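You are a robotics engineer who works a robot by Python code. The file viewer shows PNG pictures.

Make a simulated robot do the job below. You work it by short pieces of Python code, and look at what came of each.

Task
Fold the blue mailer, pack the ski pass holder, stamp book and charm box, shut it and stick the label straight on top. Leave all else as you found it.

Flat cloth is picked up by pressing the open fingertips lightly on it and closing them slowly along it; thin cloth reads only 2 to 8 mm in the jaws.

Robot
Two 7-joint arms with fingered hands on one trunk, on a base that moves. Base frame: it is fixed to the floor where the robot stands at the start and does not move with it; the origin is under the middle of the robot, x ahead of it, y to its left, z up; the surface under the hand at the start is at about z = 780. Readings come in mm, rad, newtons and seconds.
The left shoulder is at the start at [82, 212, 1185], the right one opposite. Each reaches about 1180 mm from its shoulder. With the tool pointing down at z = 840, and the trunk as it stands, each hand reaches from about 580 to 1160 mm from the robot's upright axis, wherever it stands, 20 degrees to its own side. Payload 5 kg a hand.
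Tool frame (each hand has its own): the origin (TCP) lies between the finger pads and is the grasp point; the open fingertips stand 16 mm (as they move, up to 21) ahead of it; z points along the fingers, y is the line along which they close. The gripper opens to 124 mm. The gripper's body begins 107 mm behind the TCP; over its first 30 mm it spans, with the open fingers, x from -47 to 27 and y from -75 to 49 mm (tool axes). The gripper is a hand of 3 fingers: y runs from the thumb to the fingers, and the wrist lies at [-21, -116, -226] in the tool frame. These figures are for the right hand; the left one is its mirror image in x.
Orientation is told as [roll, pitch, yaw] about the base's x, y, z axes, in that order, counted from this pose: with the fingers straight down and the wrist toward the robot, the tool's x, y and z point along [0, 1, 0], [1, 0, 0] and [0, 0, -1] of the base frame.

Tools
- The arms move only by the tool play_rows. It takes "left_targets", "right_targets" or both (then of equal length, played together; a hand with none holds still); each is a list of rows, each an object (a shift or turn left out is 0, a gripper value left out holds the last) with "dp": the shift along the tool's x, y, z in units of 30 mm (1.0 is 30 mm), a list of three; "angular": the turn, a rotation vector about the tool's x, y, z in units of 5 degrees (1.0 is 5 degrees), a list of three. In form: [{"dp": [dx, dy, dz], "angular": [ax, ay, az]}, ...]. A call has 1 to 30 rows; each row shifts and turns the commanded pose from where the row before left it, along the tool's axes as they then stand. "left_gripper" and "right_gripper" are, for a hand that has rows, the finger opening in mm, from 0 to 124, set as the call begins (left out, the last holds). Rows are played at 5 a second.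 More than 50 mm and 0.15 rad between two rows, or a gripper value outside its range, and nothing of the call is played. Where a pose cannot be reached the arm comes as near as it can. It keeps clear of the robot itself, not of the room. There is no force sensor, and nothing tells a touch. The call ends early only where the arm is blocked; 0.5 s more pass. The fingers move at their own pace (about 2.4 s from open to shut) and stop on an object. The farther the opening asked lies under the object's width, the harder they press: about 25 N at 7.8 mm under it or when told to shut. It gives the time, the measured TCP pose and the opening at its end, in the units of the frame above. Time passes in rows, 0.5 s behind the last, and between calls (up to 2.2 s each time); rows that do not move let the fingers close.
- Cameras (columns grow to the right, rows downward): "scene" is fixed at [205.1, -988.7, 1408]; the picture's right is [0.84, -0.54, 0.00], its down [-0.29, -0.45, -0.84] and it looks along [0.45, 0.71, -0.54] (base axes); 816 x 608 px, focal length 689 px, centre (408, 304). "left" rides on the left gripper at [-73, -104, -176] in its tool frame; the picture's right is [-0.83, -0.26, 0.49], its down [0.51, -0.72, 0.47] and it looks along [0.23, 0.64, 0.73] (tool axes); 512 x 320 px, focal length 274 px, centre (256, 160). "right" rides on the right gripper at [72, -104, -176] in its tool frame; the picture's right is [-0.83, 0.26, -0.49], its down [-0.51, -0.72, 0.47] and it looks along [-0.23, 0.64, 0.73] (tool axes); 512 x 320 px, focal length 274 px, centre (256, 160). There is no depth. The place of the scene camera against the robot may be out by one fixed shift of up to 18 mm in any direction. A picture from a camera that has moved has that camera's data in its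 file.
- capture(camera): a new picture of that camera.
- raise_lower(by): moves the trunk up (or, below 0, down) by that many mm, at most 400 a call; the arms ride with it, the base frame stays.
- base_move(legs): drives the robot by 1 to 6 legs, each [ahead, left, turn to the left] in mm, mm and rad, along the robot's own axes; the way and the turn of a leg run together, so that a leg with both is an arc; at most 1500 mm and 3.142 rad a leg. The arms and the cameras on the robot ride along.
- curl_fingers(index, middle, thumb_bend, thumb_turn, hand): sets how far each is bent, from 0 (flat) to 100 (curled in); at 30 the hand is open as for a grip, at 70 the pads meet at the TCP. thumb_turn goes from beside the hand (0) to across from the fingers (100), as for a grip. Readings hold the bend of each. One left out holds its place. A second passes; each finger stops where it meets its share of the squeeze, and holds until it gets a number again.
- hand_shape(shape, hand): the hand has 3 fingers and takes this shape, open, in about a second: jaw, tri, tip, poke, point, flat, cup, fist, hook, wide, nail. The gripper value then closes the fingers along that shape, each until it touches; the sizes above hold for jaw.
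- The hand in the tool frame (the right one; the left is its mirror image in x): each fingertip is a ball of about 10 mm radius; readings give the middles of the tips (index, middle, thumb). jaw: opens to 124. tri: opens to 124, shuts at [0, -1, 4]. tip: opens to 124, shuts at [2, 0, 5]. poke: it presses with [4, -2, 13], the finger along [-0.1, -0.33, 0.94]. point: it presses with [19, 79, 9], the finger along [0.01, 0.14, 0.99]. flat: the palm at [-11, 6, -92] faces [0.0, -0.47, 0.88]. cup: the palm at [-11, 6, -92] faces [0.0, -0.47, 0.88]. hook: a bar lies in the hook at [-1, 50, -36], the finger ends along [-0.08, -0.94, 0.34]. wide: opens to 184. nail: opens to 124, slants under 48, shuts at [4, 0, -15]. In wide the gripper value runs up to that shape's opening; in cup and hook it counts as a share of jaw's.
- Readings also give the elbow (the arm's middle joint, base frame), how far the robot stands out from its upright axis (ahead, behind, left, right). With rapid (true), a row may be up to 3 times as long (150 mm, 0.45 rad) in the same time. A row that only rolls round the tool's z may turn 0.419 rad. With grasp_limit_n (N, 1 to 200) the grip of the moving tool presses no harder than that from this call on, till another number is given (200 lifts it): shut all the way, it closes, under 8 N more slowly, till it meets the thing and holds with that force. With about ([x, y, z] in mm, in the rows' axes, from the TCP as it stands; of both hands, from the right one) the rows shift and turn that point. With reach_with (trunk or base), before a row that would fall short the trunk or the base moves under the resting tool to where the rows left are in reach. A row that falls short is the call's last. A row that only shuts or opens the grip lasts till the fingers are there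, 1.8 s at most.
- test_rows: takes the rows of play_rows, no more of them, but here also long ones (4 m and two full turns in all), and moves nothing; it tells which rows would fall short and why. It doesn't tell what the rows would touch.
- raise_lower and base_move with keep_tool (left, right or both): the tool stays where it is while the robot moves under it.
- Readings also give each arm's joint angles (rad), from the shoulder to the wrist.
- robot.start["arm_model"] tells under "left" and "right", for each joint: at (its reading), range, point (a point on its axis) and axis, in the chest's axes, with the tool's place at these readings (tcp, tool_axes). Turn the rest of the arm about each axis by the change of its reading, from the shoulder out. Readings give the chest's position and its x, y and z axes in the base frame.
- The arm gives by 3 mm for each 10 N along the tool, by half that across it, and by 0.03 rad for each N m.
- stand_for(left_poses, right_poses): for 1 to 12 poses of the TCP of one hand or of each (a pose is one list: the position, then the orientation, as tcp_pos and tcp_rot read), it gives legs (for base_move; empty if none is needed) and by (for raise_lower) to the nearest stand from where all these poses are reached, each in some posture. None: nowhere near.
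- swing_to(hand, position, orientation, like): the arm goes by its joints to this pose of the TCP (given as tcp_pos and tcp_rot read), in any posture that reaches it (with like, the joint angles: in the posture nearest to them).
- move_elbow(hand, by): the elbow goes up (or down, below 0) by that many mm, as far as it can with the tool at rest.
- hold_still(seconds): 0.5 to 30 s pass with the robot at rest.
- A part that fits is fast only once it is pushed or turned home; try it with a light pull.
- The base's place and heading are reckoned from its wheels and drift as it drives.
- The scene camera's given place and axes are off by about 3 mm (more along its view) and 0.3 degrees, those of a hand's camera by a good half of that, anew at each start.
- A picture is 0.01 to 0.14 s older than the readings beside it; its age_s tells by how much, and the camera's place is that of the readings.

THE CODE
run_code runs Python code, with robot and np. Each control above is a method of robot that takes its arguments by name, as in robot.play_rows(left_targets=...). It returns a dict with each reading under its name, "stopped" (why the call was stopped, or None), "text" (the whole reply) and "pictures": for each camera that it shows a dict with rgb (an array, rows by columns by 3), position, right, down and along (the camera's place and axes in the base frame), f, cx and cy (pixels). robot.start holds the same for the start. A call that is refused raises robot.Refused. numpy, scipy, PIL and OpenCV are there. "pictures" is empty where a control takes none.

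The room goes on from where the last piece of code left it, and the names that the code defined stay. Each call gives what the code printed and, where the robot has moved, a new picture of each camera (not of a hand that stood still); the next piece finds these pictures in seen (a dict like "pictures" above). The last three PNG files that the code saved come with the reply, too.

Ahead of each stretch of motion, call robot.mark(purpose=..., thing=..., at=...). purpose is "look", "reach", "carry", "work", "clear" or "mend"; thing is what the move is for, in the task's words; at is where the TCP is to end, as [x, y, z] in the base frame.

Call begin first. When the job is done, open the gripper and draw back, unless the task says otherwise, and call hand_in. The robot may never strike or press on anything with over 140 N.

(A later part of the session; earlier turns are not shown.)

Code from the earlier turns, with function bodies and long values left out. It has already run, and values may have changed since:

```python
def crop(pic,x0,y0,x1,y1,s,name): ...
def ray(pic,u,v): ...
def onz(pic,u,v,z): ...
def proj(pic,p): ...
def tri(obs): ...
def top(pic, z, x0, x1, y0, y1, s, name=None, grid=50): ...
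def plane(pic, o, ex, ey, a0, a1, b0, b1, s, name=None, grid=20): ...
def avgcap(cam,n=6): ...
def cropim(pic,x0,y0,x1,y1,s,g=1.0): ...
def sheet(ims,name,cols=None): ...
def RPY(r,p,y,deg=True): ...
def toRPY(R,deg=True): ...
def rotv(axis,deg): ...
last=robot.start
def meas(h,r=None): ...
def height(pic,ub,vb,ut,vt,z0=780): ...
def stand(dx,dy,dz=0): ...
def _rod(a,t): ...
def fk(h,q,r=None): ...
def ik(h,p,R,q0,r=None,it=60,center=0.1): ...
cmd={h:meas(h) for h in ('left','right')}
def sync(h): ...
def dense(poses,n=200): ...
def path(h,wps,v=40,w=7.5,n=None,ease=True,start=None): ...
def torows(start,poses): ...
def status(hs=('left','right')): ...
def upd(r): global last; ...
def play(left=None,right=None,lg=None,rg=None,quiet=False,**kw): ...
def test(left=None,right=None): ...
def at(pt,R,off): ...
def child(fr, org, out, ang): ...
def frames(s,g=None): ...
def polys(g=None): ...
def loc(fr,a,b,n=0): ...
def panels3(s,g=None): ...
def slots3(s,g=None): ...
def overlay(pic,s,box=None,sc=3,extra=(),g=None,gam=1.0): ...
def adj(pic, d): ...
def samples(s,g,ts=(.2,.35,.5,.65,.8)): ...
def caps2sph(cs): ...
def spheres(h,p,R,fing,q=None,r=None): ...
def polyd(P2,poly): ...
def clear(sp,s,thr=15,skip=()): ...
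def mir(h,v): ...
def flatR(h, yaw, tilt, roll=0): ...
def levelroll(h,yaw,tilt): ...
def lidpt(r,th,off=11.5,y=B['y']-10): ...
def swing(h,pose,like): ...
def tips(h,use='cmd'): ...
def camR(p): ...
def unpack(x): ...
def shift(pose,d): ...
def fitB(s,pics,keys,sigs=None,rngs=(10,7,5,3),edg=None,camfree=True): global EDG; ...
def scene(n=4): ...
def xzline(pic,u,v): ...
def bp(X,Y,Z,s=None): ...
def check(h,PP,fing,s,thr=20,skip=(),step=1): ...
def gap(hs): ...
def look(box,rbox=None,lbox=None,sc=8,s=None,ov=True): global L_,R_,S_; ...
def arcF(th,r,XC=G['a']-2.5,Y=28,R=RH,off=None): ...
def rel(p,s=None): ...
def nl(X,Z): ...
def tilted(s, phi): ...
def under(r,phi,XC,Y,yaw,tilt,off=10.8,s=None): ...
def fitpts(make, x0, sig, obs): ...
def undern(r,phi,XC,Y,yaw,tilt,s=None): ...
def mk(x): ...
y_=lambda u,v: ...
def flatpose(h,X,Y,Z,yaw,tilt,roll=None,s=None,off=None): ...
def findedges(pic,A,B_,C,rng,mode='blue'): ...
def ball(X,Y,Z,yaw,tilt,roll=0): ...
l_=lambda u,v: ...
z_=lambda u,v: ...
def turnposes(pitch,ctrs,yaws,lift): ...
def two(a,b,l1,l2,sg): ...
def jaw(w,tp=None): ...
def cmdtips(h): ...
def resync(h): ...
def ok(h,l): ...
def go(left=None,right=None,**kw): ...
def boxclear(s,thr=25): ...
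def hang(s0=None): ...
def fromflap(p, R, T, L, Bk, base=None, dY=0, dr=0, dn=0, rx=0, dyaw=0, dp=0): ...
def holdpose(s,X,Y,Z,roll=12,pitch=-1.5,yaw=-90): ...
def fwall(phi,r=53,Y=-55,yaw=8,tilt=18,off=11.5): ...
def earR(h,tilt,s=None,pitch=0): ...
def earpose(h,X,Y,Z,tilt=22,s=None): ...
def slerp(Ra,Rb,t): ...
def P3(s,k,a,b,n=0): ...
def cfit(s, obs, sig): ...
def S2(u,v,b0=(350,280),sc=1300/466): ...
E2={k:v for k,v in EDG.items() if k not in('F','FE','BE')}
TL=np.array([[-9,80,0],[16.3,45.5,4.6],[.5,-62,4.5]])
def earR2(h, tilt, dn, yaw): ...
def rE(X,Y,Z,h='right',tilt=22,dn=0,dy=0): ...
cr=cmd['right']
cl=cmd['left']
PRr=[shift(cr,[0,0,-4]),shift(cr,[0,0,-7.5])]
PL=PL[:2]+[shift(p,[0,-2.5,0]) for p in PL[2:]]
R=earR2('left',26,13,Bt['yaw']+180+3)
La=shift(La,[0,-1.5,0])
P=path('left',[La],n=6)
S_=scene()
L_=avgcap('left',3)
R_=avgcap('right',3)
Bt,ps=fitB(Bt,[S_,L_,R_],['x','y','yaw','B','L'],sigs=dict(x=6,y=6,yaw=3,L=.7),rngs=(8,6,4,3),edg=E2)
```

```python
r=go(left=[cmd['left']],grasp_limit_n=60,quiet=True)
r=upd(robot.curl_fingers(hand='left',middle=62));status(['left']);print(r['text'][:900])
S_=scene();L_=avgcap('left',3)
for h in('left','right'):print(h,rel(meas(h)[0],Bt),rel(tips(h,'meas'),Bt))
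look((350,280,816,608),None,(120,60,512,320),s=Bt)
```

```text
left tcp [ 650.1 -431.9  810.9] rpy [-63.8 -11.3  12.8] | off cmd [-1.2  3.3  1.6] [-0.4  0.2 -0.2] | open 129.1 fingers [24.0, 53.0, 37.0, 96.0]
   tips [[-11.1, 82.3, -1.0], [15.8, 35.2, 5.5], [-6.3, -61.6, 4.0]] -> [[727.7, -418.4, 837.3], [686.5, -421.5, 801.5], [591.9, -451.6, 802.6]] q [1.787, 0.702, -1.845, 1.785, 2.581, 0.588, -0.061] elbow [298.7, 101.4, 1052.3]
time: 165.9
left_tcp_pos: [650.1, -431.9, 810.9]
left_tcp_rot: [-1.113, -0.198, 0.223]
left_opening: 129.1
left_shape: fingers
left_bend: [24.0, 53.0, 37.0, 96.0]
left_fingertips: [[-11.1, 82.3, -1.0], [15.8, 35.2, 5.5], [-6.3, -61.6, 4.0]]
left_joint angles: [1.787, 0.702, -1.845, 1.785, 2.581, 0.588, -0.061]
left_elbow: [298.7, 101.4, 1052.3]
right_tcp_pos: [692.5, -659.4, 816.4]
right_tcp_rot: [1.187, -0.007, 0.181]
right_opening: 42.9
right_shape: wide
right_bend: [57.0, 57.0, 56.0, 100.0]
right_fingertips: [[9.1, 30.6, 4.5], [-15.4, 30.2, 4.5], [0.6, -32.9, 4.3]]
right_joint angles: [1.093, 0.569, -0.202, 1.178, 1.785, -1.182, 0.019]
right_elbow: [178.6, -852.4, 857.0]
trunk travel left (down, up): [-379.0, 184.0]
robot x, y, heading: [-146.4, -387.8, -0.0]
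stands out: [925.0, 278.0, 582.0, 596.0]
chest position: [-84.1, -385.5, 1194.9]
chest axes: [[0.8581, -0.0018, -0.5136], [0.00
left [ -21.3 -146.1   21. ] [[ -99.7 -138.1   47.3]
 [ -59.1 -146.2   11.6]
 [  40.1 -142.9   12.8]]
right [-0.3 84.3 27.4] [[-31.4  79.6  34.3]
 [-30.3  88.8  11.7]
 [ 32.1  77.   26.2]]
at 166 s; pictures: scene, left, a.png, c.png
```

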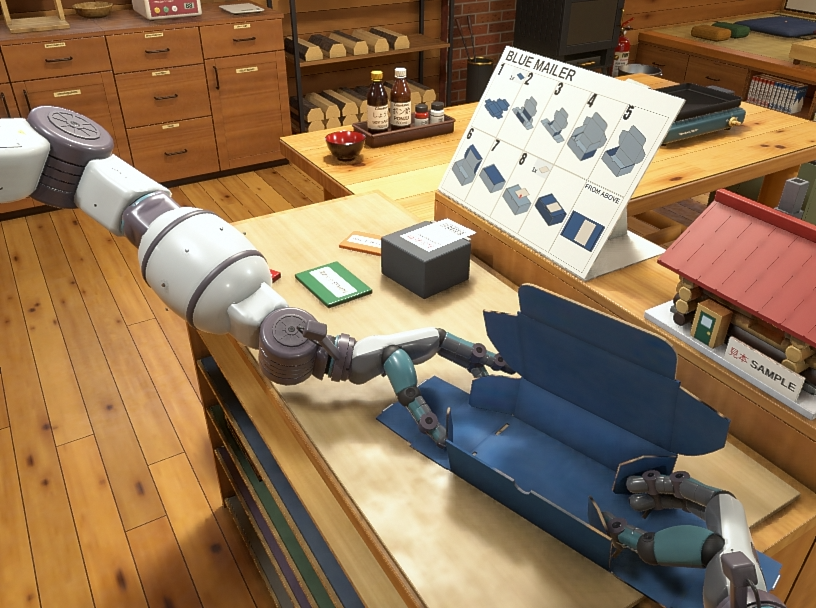

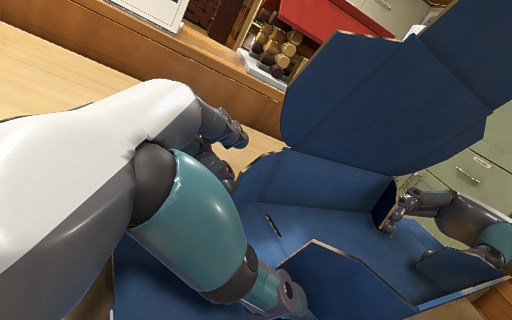

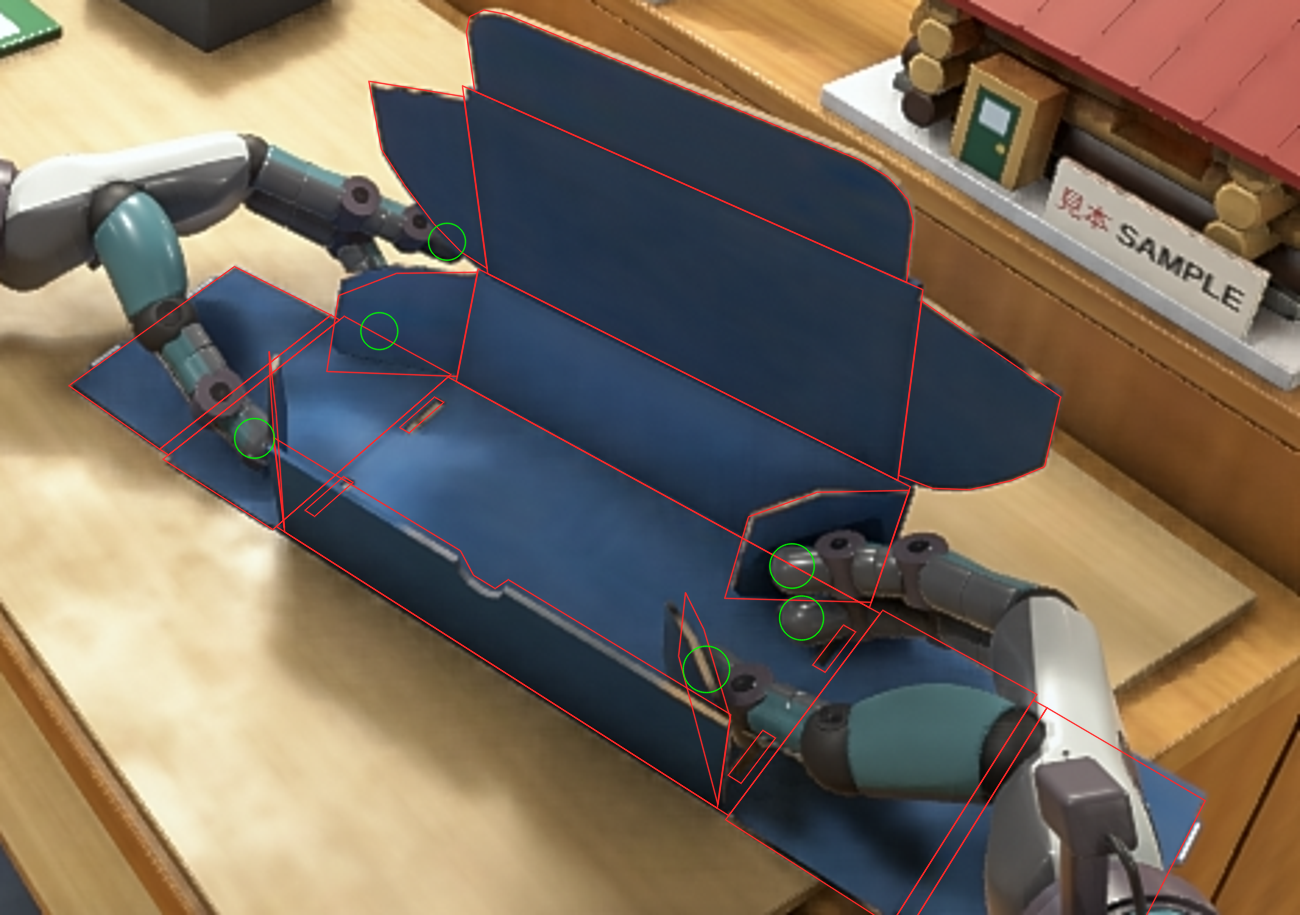

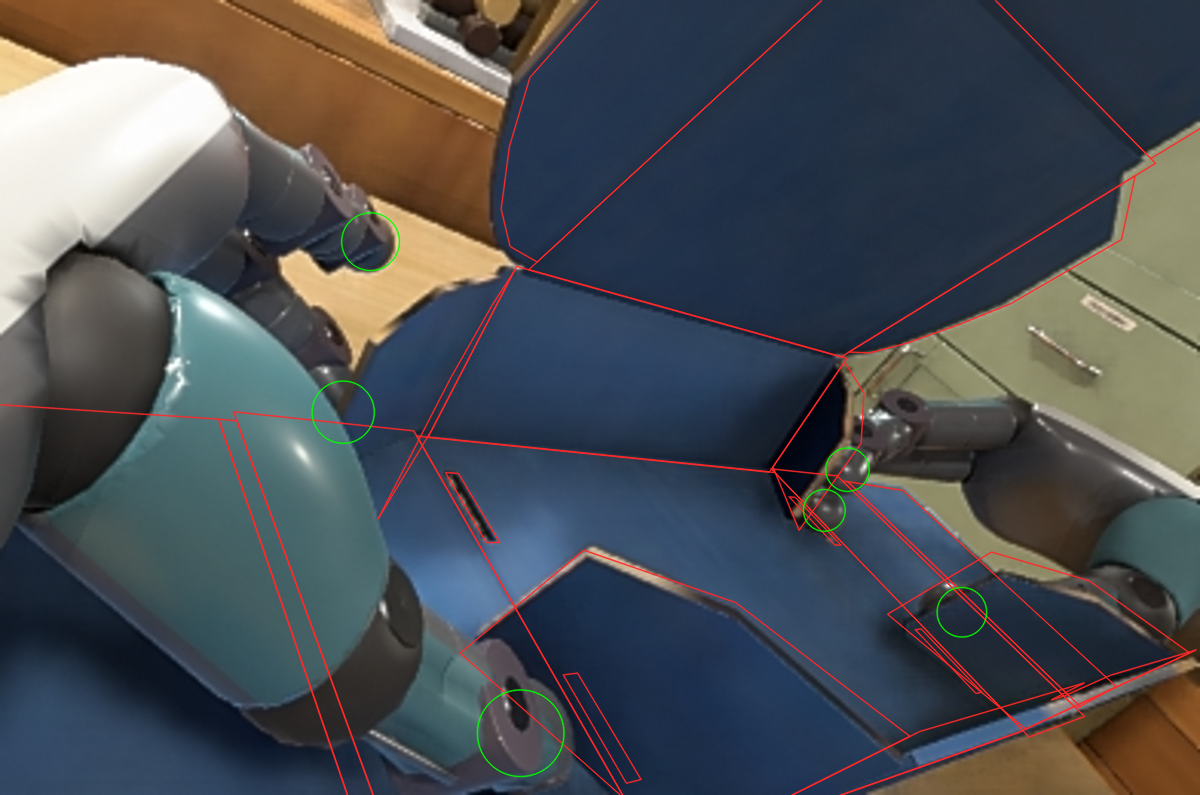

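```python
r=upd(robot.curl_fingers(hand='left',index=60));r=upd(robot.hold_still(seconds=.8));status(['left'])
for h in('left','right'):print(h,rel(meas(h)[0],Bt),rel(tips(h,'meas'),Bt))
Bt['BE-']=55
look((350,280,816,608),None,(120,60,512,320),s=Bt)
```

```text
left tcp [ 649.9 -432.5  811.7] rpy [-63.9 -11.3  13. ] | off cmd [-1.4  2.7  2.4] [-0.5  0.2  0.1] | open 71.1 fingers [61.0, 53.0, 37.0, 96.0]
   tips [[-7.7, 22.5, 6.0], [15.8, 35.2, 5.5], [-5.9, -63.3, 4.1]] -> [[672.6, -436.3, 820.3], [686.3, -422.0, 802.3], [590.2, -452.7, 802.7]] q [1.787, 0.7, -1.845, 1.785, 2.58, 0.592, -0.061] elbow [299.4, 105.3, 1052.8]
left [ -20.9 -145.6   21.8] [[ -41.7 -135.8   30.4]
 [ -58.8 -145.8   12.4]
 [  42.1 -142.3   12.9]]
right [-0.3 84.3 27.4] [[-31.4  79.6  34.3]
 [-30.3  88.8  11.7]
 [ 32.1  77.   26.2]]
at 168 s; pictures: scene, left, a.png, c.png
```

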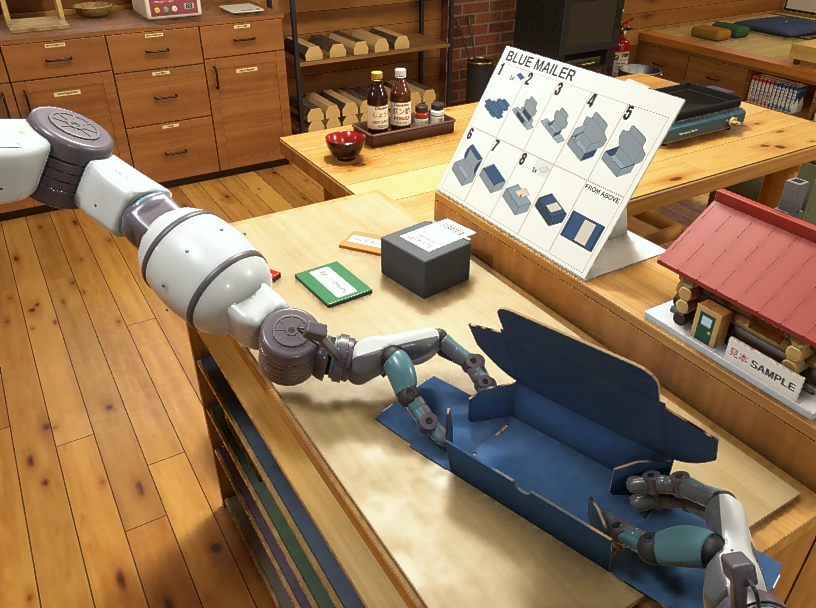

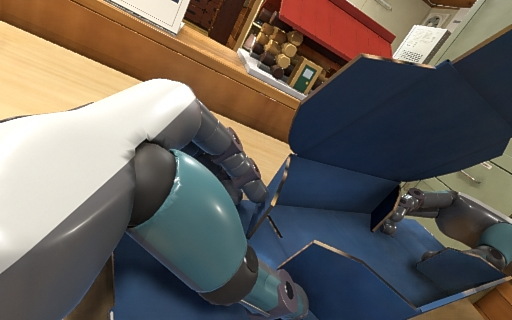

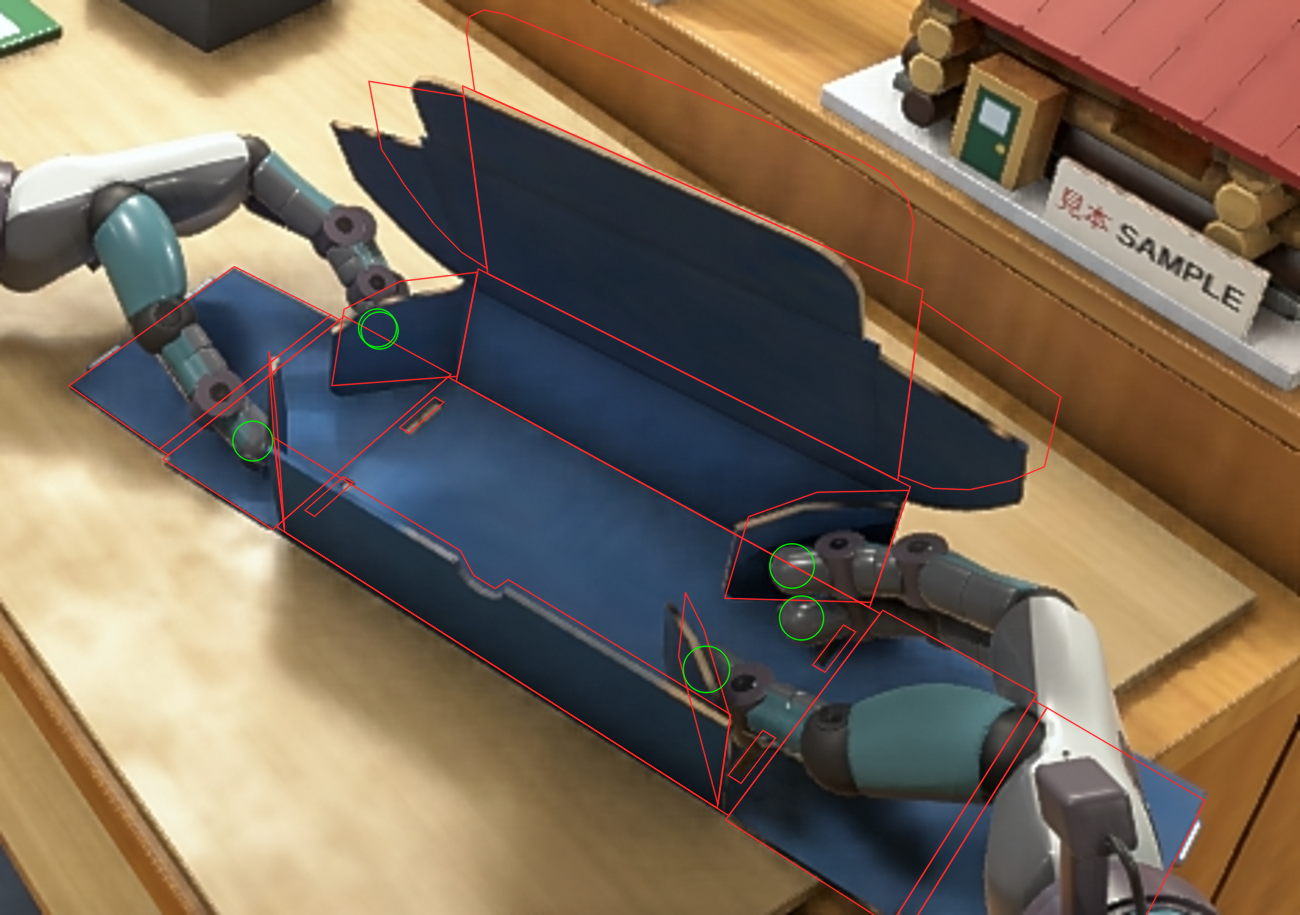

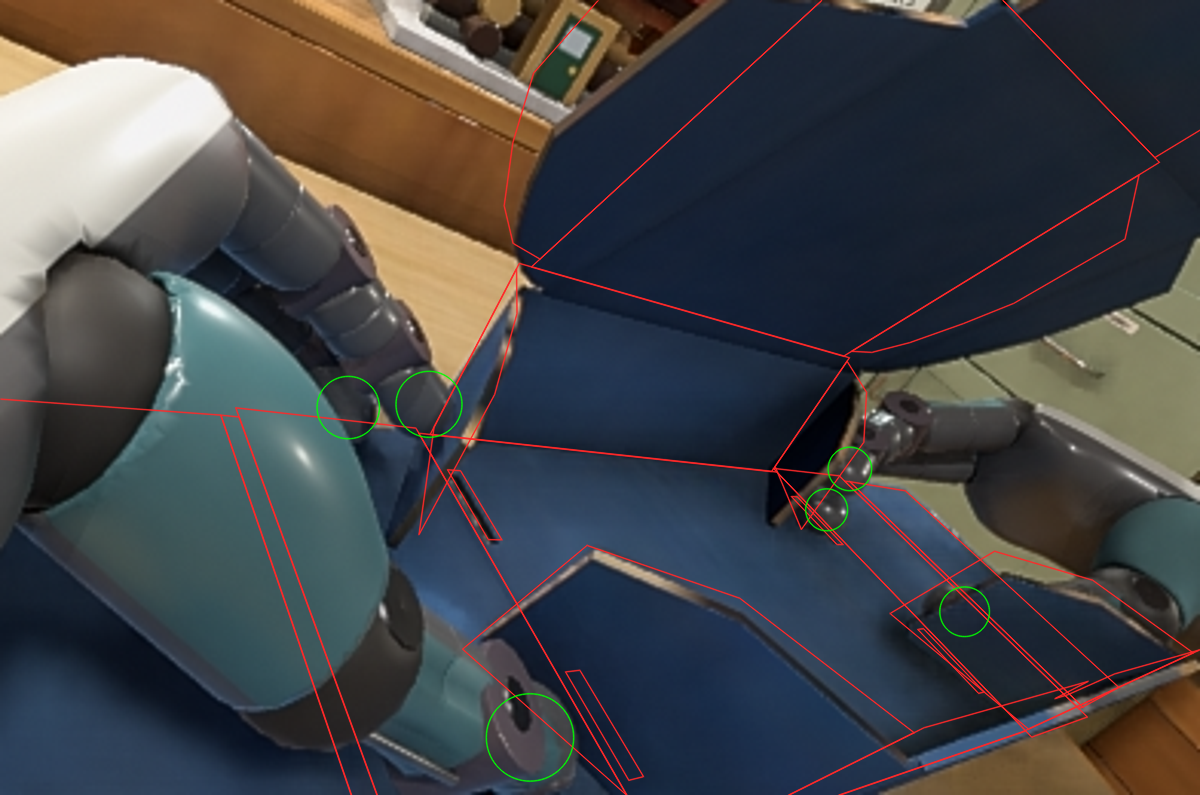

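```python
cl=cmd['left'];oL=np.array([0,-2.5,0])
P1=[shift(cl,[0,0,4])]+path('left',[shift(rE(-12,144,29,'left',24,7,1),oL),shift(rE(-1,139,32,'left'),oL)],n=5,start=shift(cl,[0,0,4]),ease=False)
P2=path('left',[shift(rE(0,120,31.5,'left'),oL),shift(rE(0,88,31,'left'),oL)],v=6,start=P1[-1])
go(left=P1+P2,lg=46)
S_=scene();L_=avgcap('left',3);R_=avgcap('right',3)
Bt,ps=fitB(dict(Bt,B=80),[S_,L_,R_],['x','y','yaw','B','L'],sigs=dict(x=6,y=6,yaw=3,L=.7),rngs=(12,8,6,4,3),edg=E2)
for h in('left','right'):print(h,rel(meas(h)[0],Bt),rel(tips(h,'meas'),Bt))
Bt.update({'BE-':130,'FE-':130,'F':74})
look((350,280,816,608),(0,60,400,320),(120,60,512,320),s=Bt)
```

```text
left tcp [ 645.  -494.8  821.5] rpy [-68.   -0.1  15.9] | off cmd [-0.4  1.4  0.8] [ 0.  -0.1  0.2] | open 50.1 wide [58.0, 58.0, 55.0, 100.0]
   tips [[-8.6, 29.3, 4.1], [15.9, 30.1, 3.6], [-0.8, -41.3, 3.0]] -> [[675.1, -493.5, 828.0], [673.3, -484.0, 805.5], [606.1, -509.1, 821.0]] q [1.82, 0.599, -1.85, 1.789, 2.812, 0.646, -0.03] elbow [332.1, 64.4, 1059.4]
fit [93, 49, 38] rms 0.37 {'x': 667.6, 'y': -583.2, 'yaw': -162.5, 'B': 72.9, 'L': 25.4}
left [ -5.1 -91.2  31.8] [[-34.2 -83.4  38.3]
 [-35.3 -92.9  15.7]
 [ 36.2 -89.3  31.4]]
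right [-1.3 80.6 27.4] [[-32.6  77.   34.3]
 [-31.1  86.1  11.6]
 [ 30.8  72.2  26.2]]
at 172 s; pictures: scene, left, a.png, b.png, c.png
```

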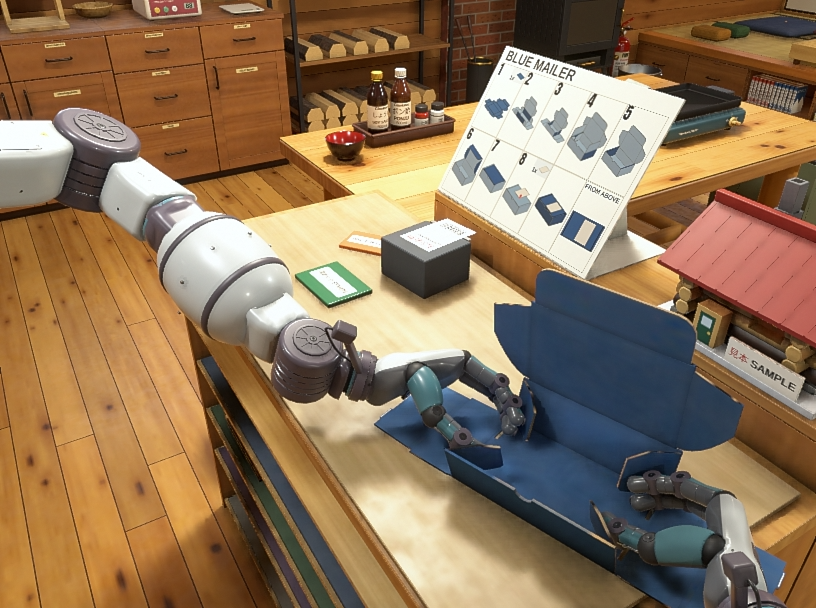

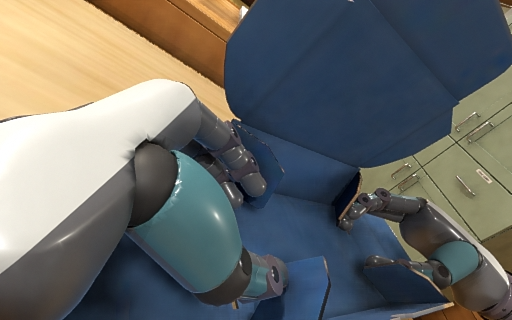

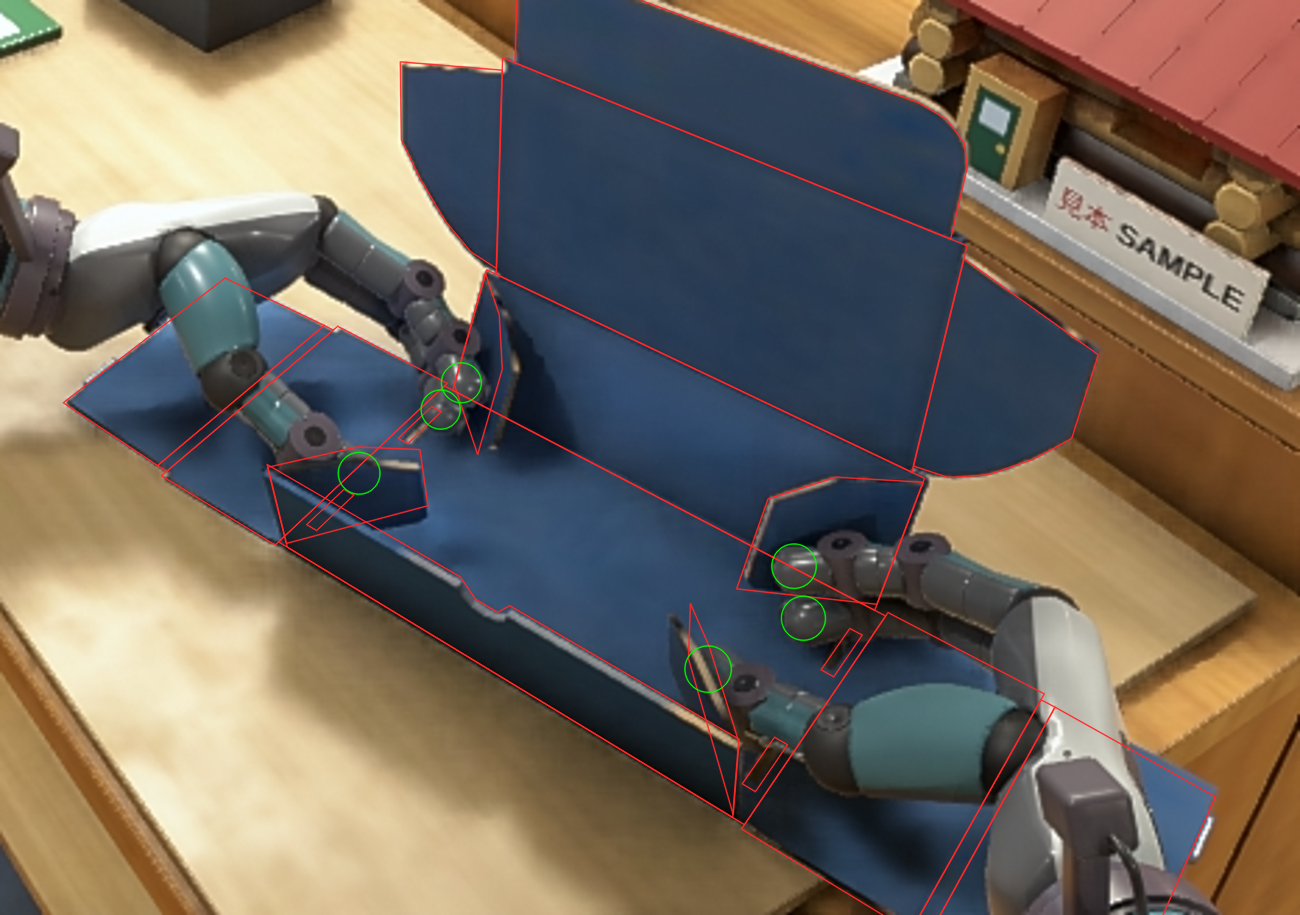

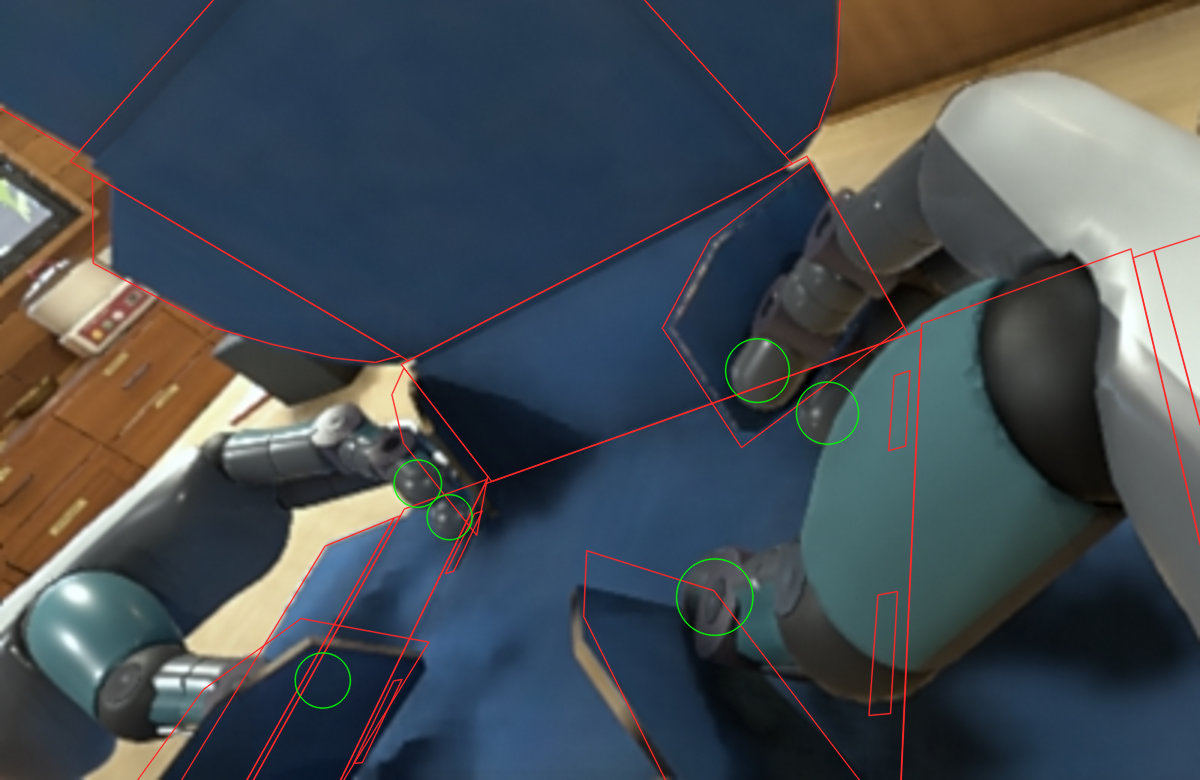

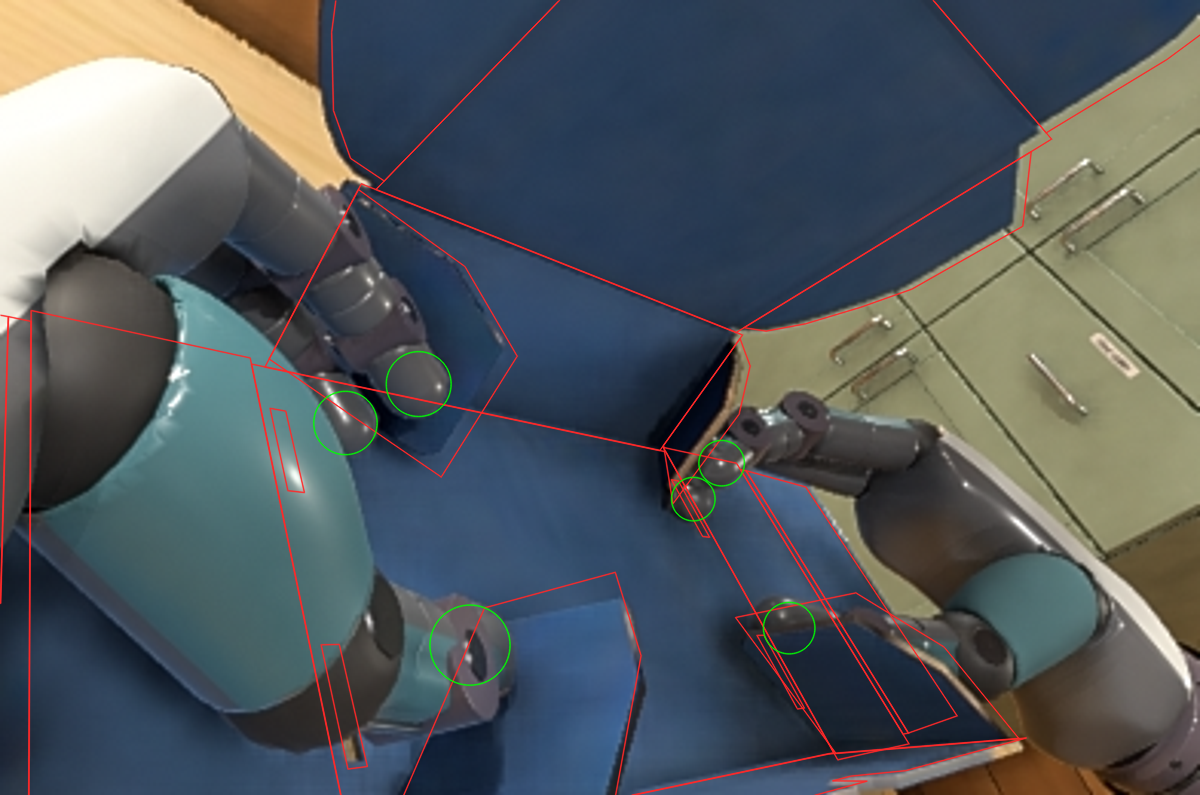

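```python
B=dict(Bt)
R0s={'right':np.array([[0,0,1],[0,1,0],[-1,0,0]]).T,'left':np.array([[0,0,-1],[0,-1,0],[-1,0,0]]).T}
def Rbox(s=None):
    F=frames(s or B)['base'];return np.array(F[1:]).T
def rollR(h,tau,psi,al,s=None):
    k=1 if h=='right' else -1
    return Rbox(s)@rotv([1,0,0],-al*k)@rotv([0,0,1],psi*k)@rotv([0,1,0],-tau)@R0s[h]
def sidest(h,phi,rho,s=None):
    k='+' if h=='right' else '-';return dict(s or B,**{'O'+k:phi,'R'+k:rho/2,'I'+k:rho/2})
def thumbon(h,phi,rho,tau,psi,al,w=44,r=40,X=22,off=12.5,s=None):
    k='+' if h=='right' else '-';st=sidest(h,phi,rho,s)
    return at(loc(frames(st)['I'+k],r,X,-off),rollR(h,tau,psi,al,s),(0,-w/2-10.5,3)),st
Bf=dict(B,F=78,B=76,**{'FE+':82,'BE+':82})
prog=[(-6,0,10,24,0),(10,0,10,24,0),(30,0,13,24,4),(50,0,22,24,10),(70,0,33,22,16),(90,0,42,18,20),(91,30,50,12,23),(91,60,56,6,24),(91,90,60,2,24),(91,110,62,0,18),(91,128,62,0,12)]
q=np.array(last['right_joint angles'])
for a in prog:
    ps,st=thumbon('right',*a,s=Bf)
    if a[0]>70: st.update({'FE+':90,'BE+':90})
    q,e=ik('right',*ps,q);sp=spheres('right',*ps,jaw(44),q)
    tp=ps[0]+np.array([[8.5,32,4.5],[-16,32,5],[0,-32.5,3]])@ps[1].T
    print(a,rel(tp,Bf).round().tolist(),q.round(1),round(e),clear(sp,st,6),gap([sp,spheres('left',*cmd['left'],jaw(46),np.array(last['left_joint angles']))]))
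```

```text
(-6, 0, 10, 24, 0) [[-7.0, 275.0, -16.0], [-3.0, 276.0, -40.0], [22.0, 217.0, -24.0]] [ 0.7  0.5 -0.   1.4  1.1 -0.2  0.9] 0 {('thumb', 'I+'): -11.9} (289.9, 'thumb', 'thumb')
(10, 0, 10, 24, 0) [[-7.0, 277.0, 15.0], [-3.0, 279.0, -9.0], [22.0, 219.0, 7.0]] [ 0.7  0.5  0.   1.5  1.  -0.3  1. ] 0 {('thumb', 'I+'): -8.6} (288.5, 'thumb', 'thumb')
(30, 0, 13, 24, 4) [[-7.0, 268.0, 48.0], [-3.0, 269.0, 24.0], [22.0, 211.0, 44.0]] [ 0.7  0.5  0.1  1.6  0.8 -0.5  1.1] 0 {('thumb', 'I+'): -5.2} (278.6, 'thumb', 'index')
(50, 0, 22, 24, 10) [[-8.0, 247.0, 74.0], [-0.0, 246.0, 50.0], [22.0, 189.0, 76.0]] [ 0.8  0.5  0.1  1.7  0.7 -0.8  1.3] 0 {('thumb', 'I+'): -2.8} (260.5, 'thumb', 'index')
(70, 0, 33, 22, 16) [[-8.0, 215.0, 89.0], [4.0, 214.0, 68.0], [22.0, 158.0, 99.0]] [ 0.8  0.5  0.1  1.8  0.6 -1.   1.5] 0 {('thumb', 'I+'): 0.9} (235.3, 'thumb', 'index')
(90, 0, 42, 18, 20) [[-4.0, 179.0, 95.0], [11.0, 177.0, 76.0], [22.0, 121.0, 110.0]] [ 0.9  0.6 -0.1  1.8  0.6 -1.2  1.7] 0 {('thumb', 'I+'): 0.9} (204.3, 'thumb', 'index')
(91, 30, 50, 12, 23) [[1.0, 155.0, 90.0], [19.0, 152.0, 74.0], [22.0, 96.0, 111.0]] [ 1.1  0.8 -0.3  1.9  0.6 -1.4  1.9] 0 {('thumb', 'I+'): 0.9} (181.5, 'thumb', 'thumb')
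(91, 60, 56, 6, 24) [[7.0, 135.0, 77.0], [27.0, 132.0, 63.0], [22.0, 76.0, 100.0]] [ 1.2  0.9 -0.6  1.8  0.7 -1.5  2.1] 0 {('thumb', 'I+'): 0.9} (158.4, 'thumb', 'thumb')
(91, 90, 60, 2, 24) [[12.0, 124.0, 57.0], [33.0, 119.0, 45.0], [22.0, 64.0, 80.0]] [ 1.4  0.9 -0.8  1.8  0.8 -1.5  2.2] 0 {('middle', 'FE+'): 3.7, ('index', 'O+'): 4.4, ('middle', 'O+'): -0.3, ('thumb', 'I+'): 0.9} (140.0, 'thumb', 'thumb')
(91, 110, 62, 0, 18) [[14.0, 124.0, 48.0], [35.0, 120.0, 36.0], [22.0, 61.0, 65.0]] [ 1.4  0.9 -0.9  1.8  0.7 -1.6  2.2] 0 {('middle', 'FE+'): 4.6, ('index', 'O+'): 4.4, ('middle', 'O+'): 0.5, ('thumb', 'I+'): 0.9} (133.7, 'thumb', 'thumb')
(91, 128, 62, 0, 12) [[14.0, 128.0, 41.0], [35.0, 125.0, 29.0], [22.0, 64.0, 51.0]] [ 1.3  0.8 -0.8  1.8  0.5 -1.6  2.2] 0 {('middle', 'O+'): 5.5, ('thumb', 'I+'): 0.9} (133.6, 'thumb', 'thumb')
at 172 s; pictures: none, as the robot has not moved
```

```python
TL2=np.array([[-8.5,32,4.3],[16,32,4.3],[-.3,-34,3.3]])
R=earR2('left',26,16,B['yaw']+180+5);La=at(bp(33,-82,2.5),R,TL2[2]);print(rel(La[0]+TL2@R.T),rel(La[0]+R@[21,-116,-226]))
La=shift(La,[0,-1.5,-.5])
P=path('left',[shift(La,[0,0,10]),La],n=6)
check('left',P,jaw(46),None,thr=12,skip=('mat','table'))
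robot.mark(purpose='work',thing='blue mailer base (pin it)',at=[float(v) for v in La[0]])
go(left=P)
S_=scene();L_=avgcap('left',3);R_=avgcap('right',3)
B,ps=fitB(B,[S_,L_,R_],['x','y','yaw','B','L'],sigs=dict(x=6,y=6,yaw=3,L=.7),rngs=(12,8,6,4,3),edg=E2)
for h in('left','right'):print(h,rel(meas(h)[0]),rel(tips(h,'meas')))
look((350,280,816,608),None,(120,60,512,320))
```

```text
[[-29.1 -75.1  25.4]
 [-34.9 -85.9   4.2]
 [ 33.  -82.    2.5]] [ 125.2 -300.    63.6]
left tcp [ 642.3 -503.7  808.1] rpy [-63.7 -14.7  15.7] | off cmd [0.2 1.1 6.9] [-0.5 -0.5  0.2] | open 43.8 wide [61.0, 60.0, 54.0, 99.0]
   tips [[-8.5, 25.2, 4.1], [15.2, 26.7, 2.7], [-4.6, -31.2, 2.8]] -> [[666.4, -504.7, 820.1], [669.6, -491.5, 800.5], [613.8, -516.4, 803.0]] q [1.791, 0.555, -1.883, 1.772, 2.623, 0.789, -0.117] elbow [334.2, 45.3, 1041.0]
fit [90, 63, 41] rms 0.44 {'x': 668.2, 'y': -583.5, 'yaw': -162.3, 'B': 70.8, 'L': 25.3}
left [  0.4 -84.   18.5] [[-22.2 -75.8  30.5]
 [-29.3 -87.3  10.8]
 [ 31.5 -80.5  13.4]]
right [ 0. 80. 25.] [[-31.3  76.5  31.9]
 [-30.2  85.8   9.2]
 [ 32.1  71.6  23.8]]
at 174 s; pictures: scene, left, a.png, c.png
```

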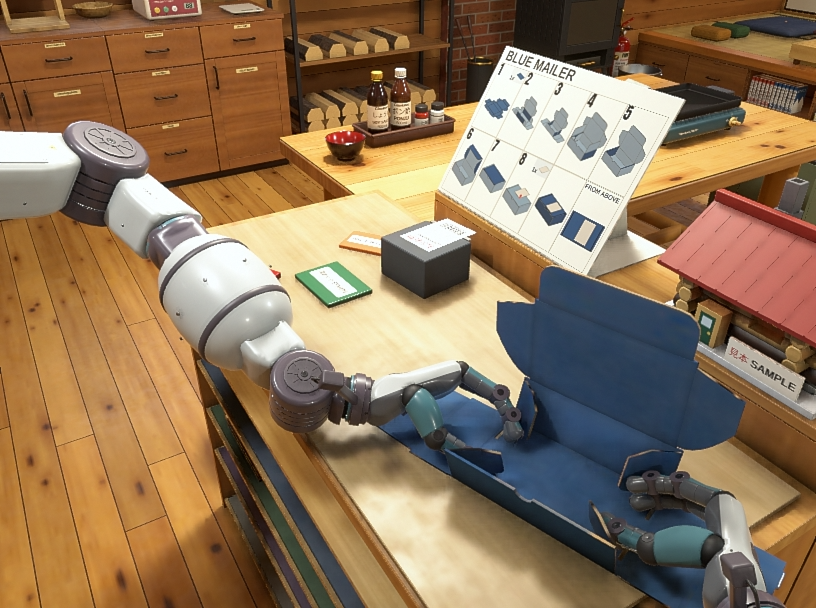

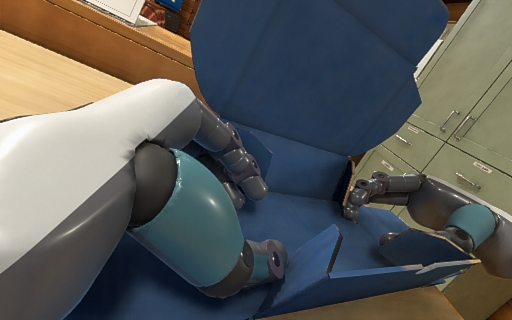

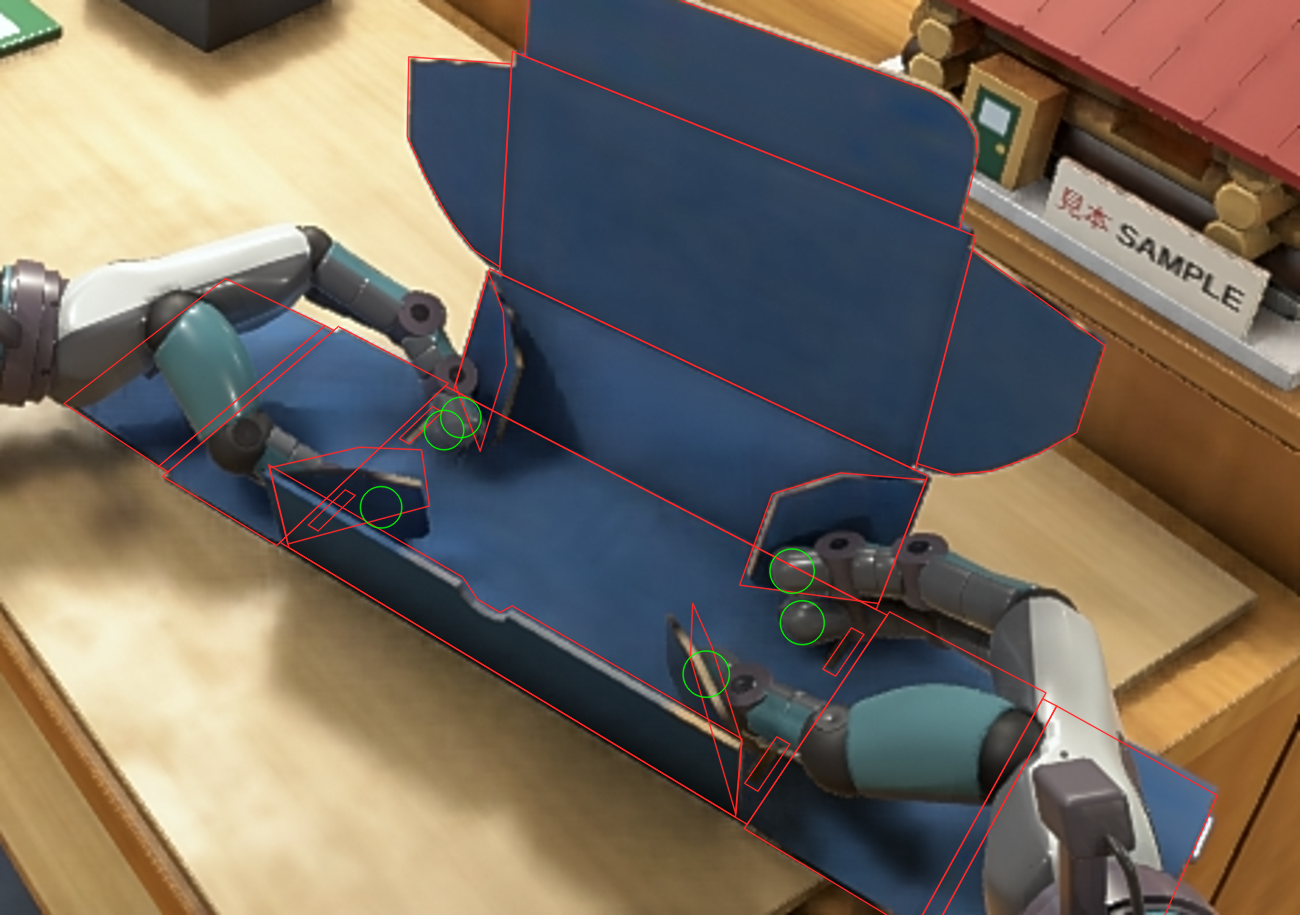

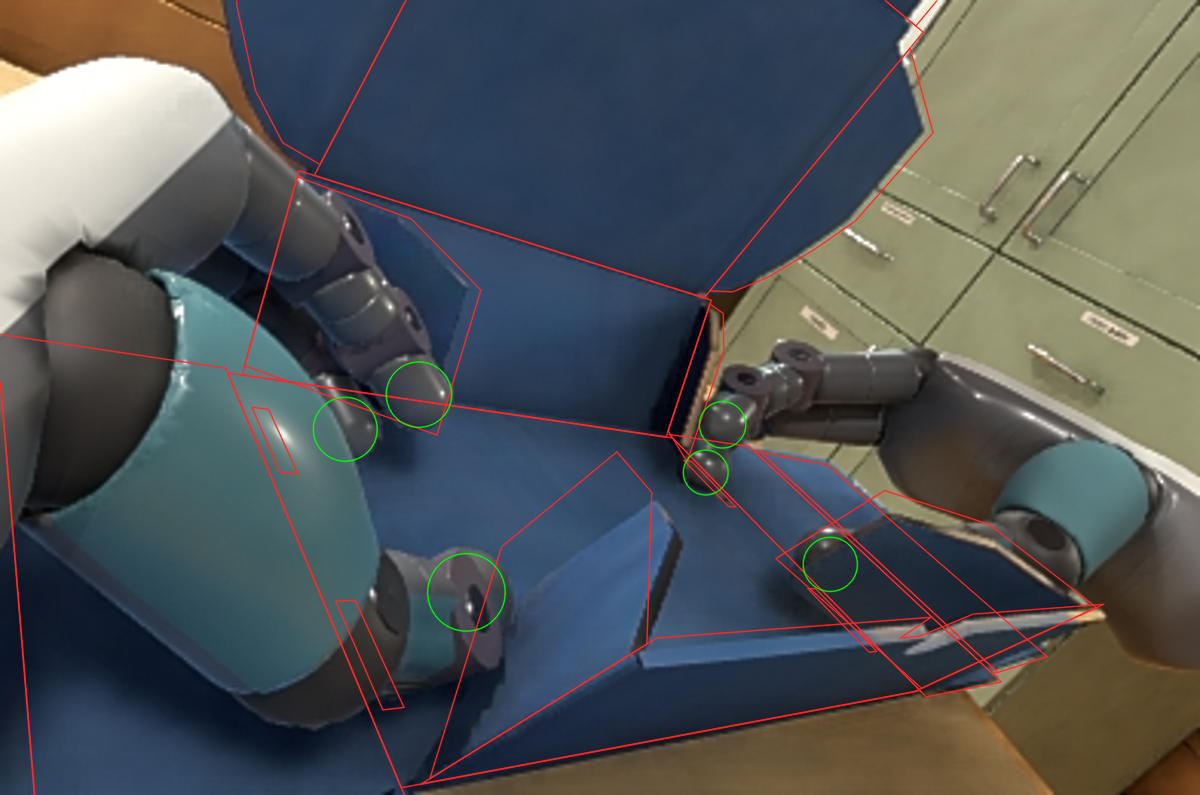

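```python
Bf=dict(B,F=76,B=75,**{'FE+':80,'BE+':80})
TH=(0,-32.5,3)
Rs=rollR('right',10,24,0);Rc=cmd['right'][1]
out=[shift(cmd['right'],[0,0,9]),(bp(0,135,36),Rc)]
sw=[at(bp(60,175,34),slerp(Rc,Rs,.35),TH),at(bp(92,222,8),slerp(Rc,Rs,.8),TH),at(bp(78,232,-30),Rs,TH),at(bp(24,216,-37),Rs,TH)]
P1=path('right',out,v=11,ease=False);P2=path('right',sw,v=19,start=out[-1]);print(len(P1),len(P2))
check('right',P2,jaw(44),Bf,thr=12);test(right=P1+P2)
```

```text
6 14
0 [ 707.5 -722.6  824.7] 0.0 {('middle', 'O+'): 10.0, ('middle', 'mat'): 10.9}
1 [ 703.9 -741.3  824.6] 0.0 {('middle', 'O+'): 10.2, ('middle', 'R+'): 10.4, ('middle', 'I+'): 11.8, ('middle', 'mat'): 11.3}
2 [ 699.9 -759.8  824.5] 0.0 {('middle', 'I+'): 10.3}
3 [ 695.4 -778.2  824.2] 0.0 {('middle', 'I+'): 10.2}
4 [ 689.5 -796.1  822. ] 0.0 {('middle', 'I+'): 8.3}
5 [ 682.8 -813.2  817.3] 0.0 {('middle', 'I+'): 4.2}
6 [ 676.4 -829.5  810.1] 0.0 {('middle', 'I+'): 11.0}
right 20 every row is in reach
right fingertips at the last pose, as now bent (base frame): [[757.0, -840.0, 759.0], [754.0, -843.0, 735.0], [713.0, -795.0, 750.0]]
at 174 s; pictures: scene
```

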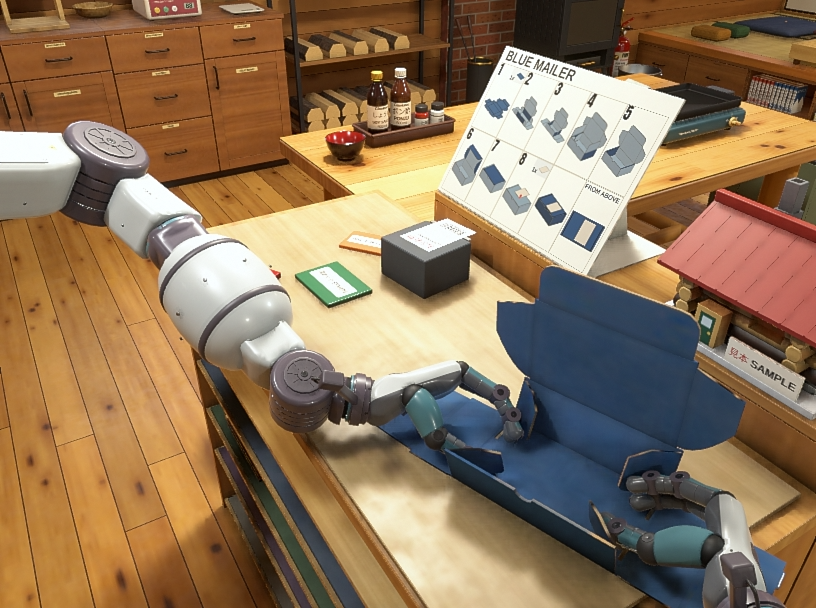

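```python
sw[0]=at(bp(60,177,38),slerp(Rc,Rs,.35),TH);sw[1]=at(bp(93,226,14),slerp(Rc,Rs,.8),TH)
P2=path('right',sw,v=19,start=out[-1])
robot.mark(purpose='clear',thing='blue mailer right ears',at=[float(v) for v in out[-1][0]])
go(right=P1,quiet=True)
robot.mark(purpose='reach',thing='blue mailer right side wall',at=[float(v) for v in sw[-1][0]])
go(right=P2)
S_=scene();L_=avgcap('left',3);R_=avgcap('right',3)
B,ps=fitB(B,[S_,L_,R_],['x','y','yaw','B','L'],sigs=dict(x=6,y=6,yaw=3,L=.7),rngs=(12,8,6,4,3),edg=E2)
B.update({'FE+':80,'BE+':80,'F':76})
for h in('left','right'):print(h,rel(meas(h)[0]),rel(tips(h,'meas')))
look((350,280,816,608),(0,0,400,320),(120,60,512,320))
```

```text
right tcp [ 731.2 -822.1  750.3] rpy [ 80.    0.3 -47.8] | off cmd [ 0.8  0.6 -1.5] [-0.   0.2  0.5] | open 43.6 wide [56.0, 56.0, 56.0, 100.0]
   tips [[9.1, 30.6, 4.5], [-15.4, 31.3, 4.7], [0.6, -32.9, 4.3]] -> [[756.2, -840.8, 758.3], [753.6, -843.9, 734.2], [712.3, -794.8, 750.3]] q [0.731, 0.501, 0.012, 1.4, 1.248, -0.257, 0.702] elbow [50.5, -827.5, 778.3]
fit [81, 52, 16] rms 0.42 {'x': 669.7, 'y': -585.0, 'yaw': -161.9, 'B': 69.9, 'L': 25.0}
left [  0.5 -85.5  18.5] [[-24.  -78.   31.1]
 [-30.6 -88.4  11.9]
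 [ 38.1 -81.5  13.6]]
right [ 15.3 244.6 -38. ] [[ -2.6 270.1 -29.9]
 [  0.9 272.4 -54. ]
 [ 24.8 212.8 -38.1]]
at 180 s; pictures: scene, right, left, a.png, b.png, c.png
```

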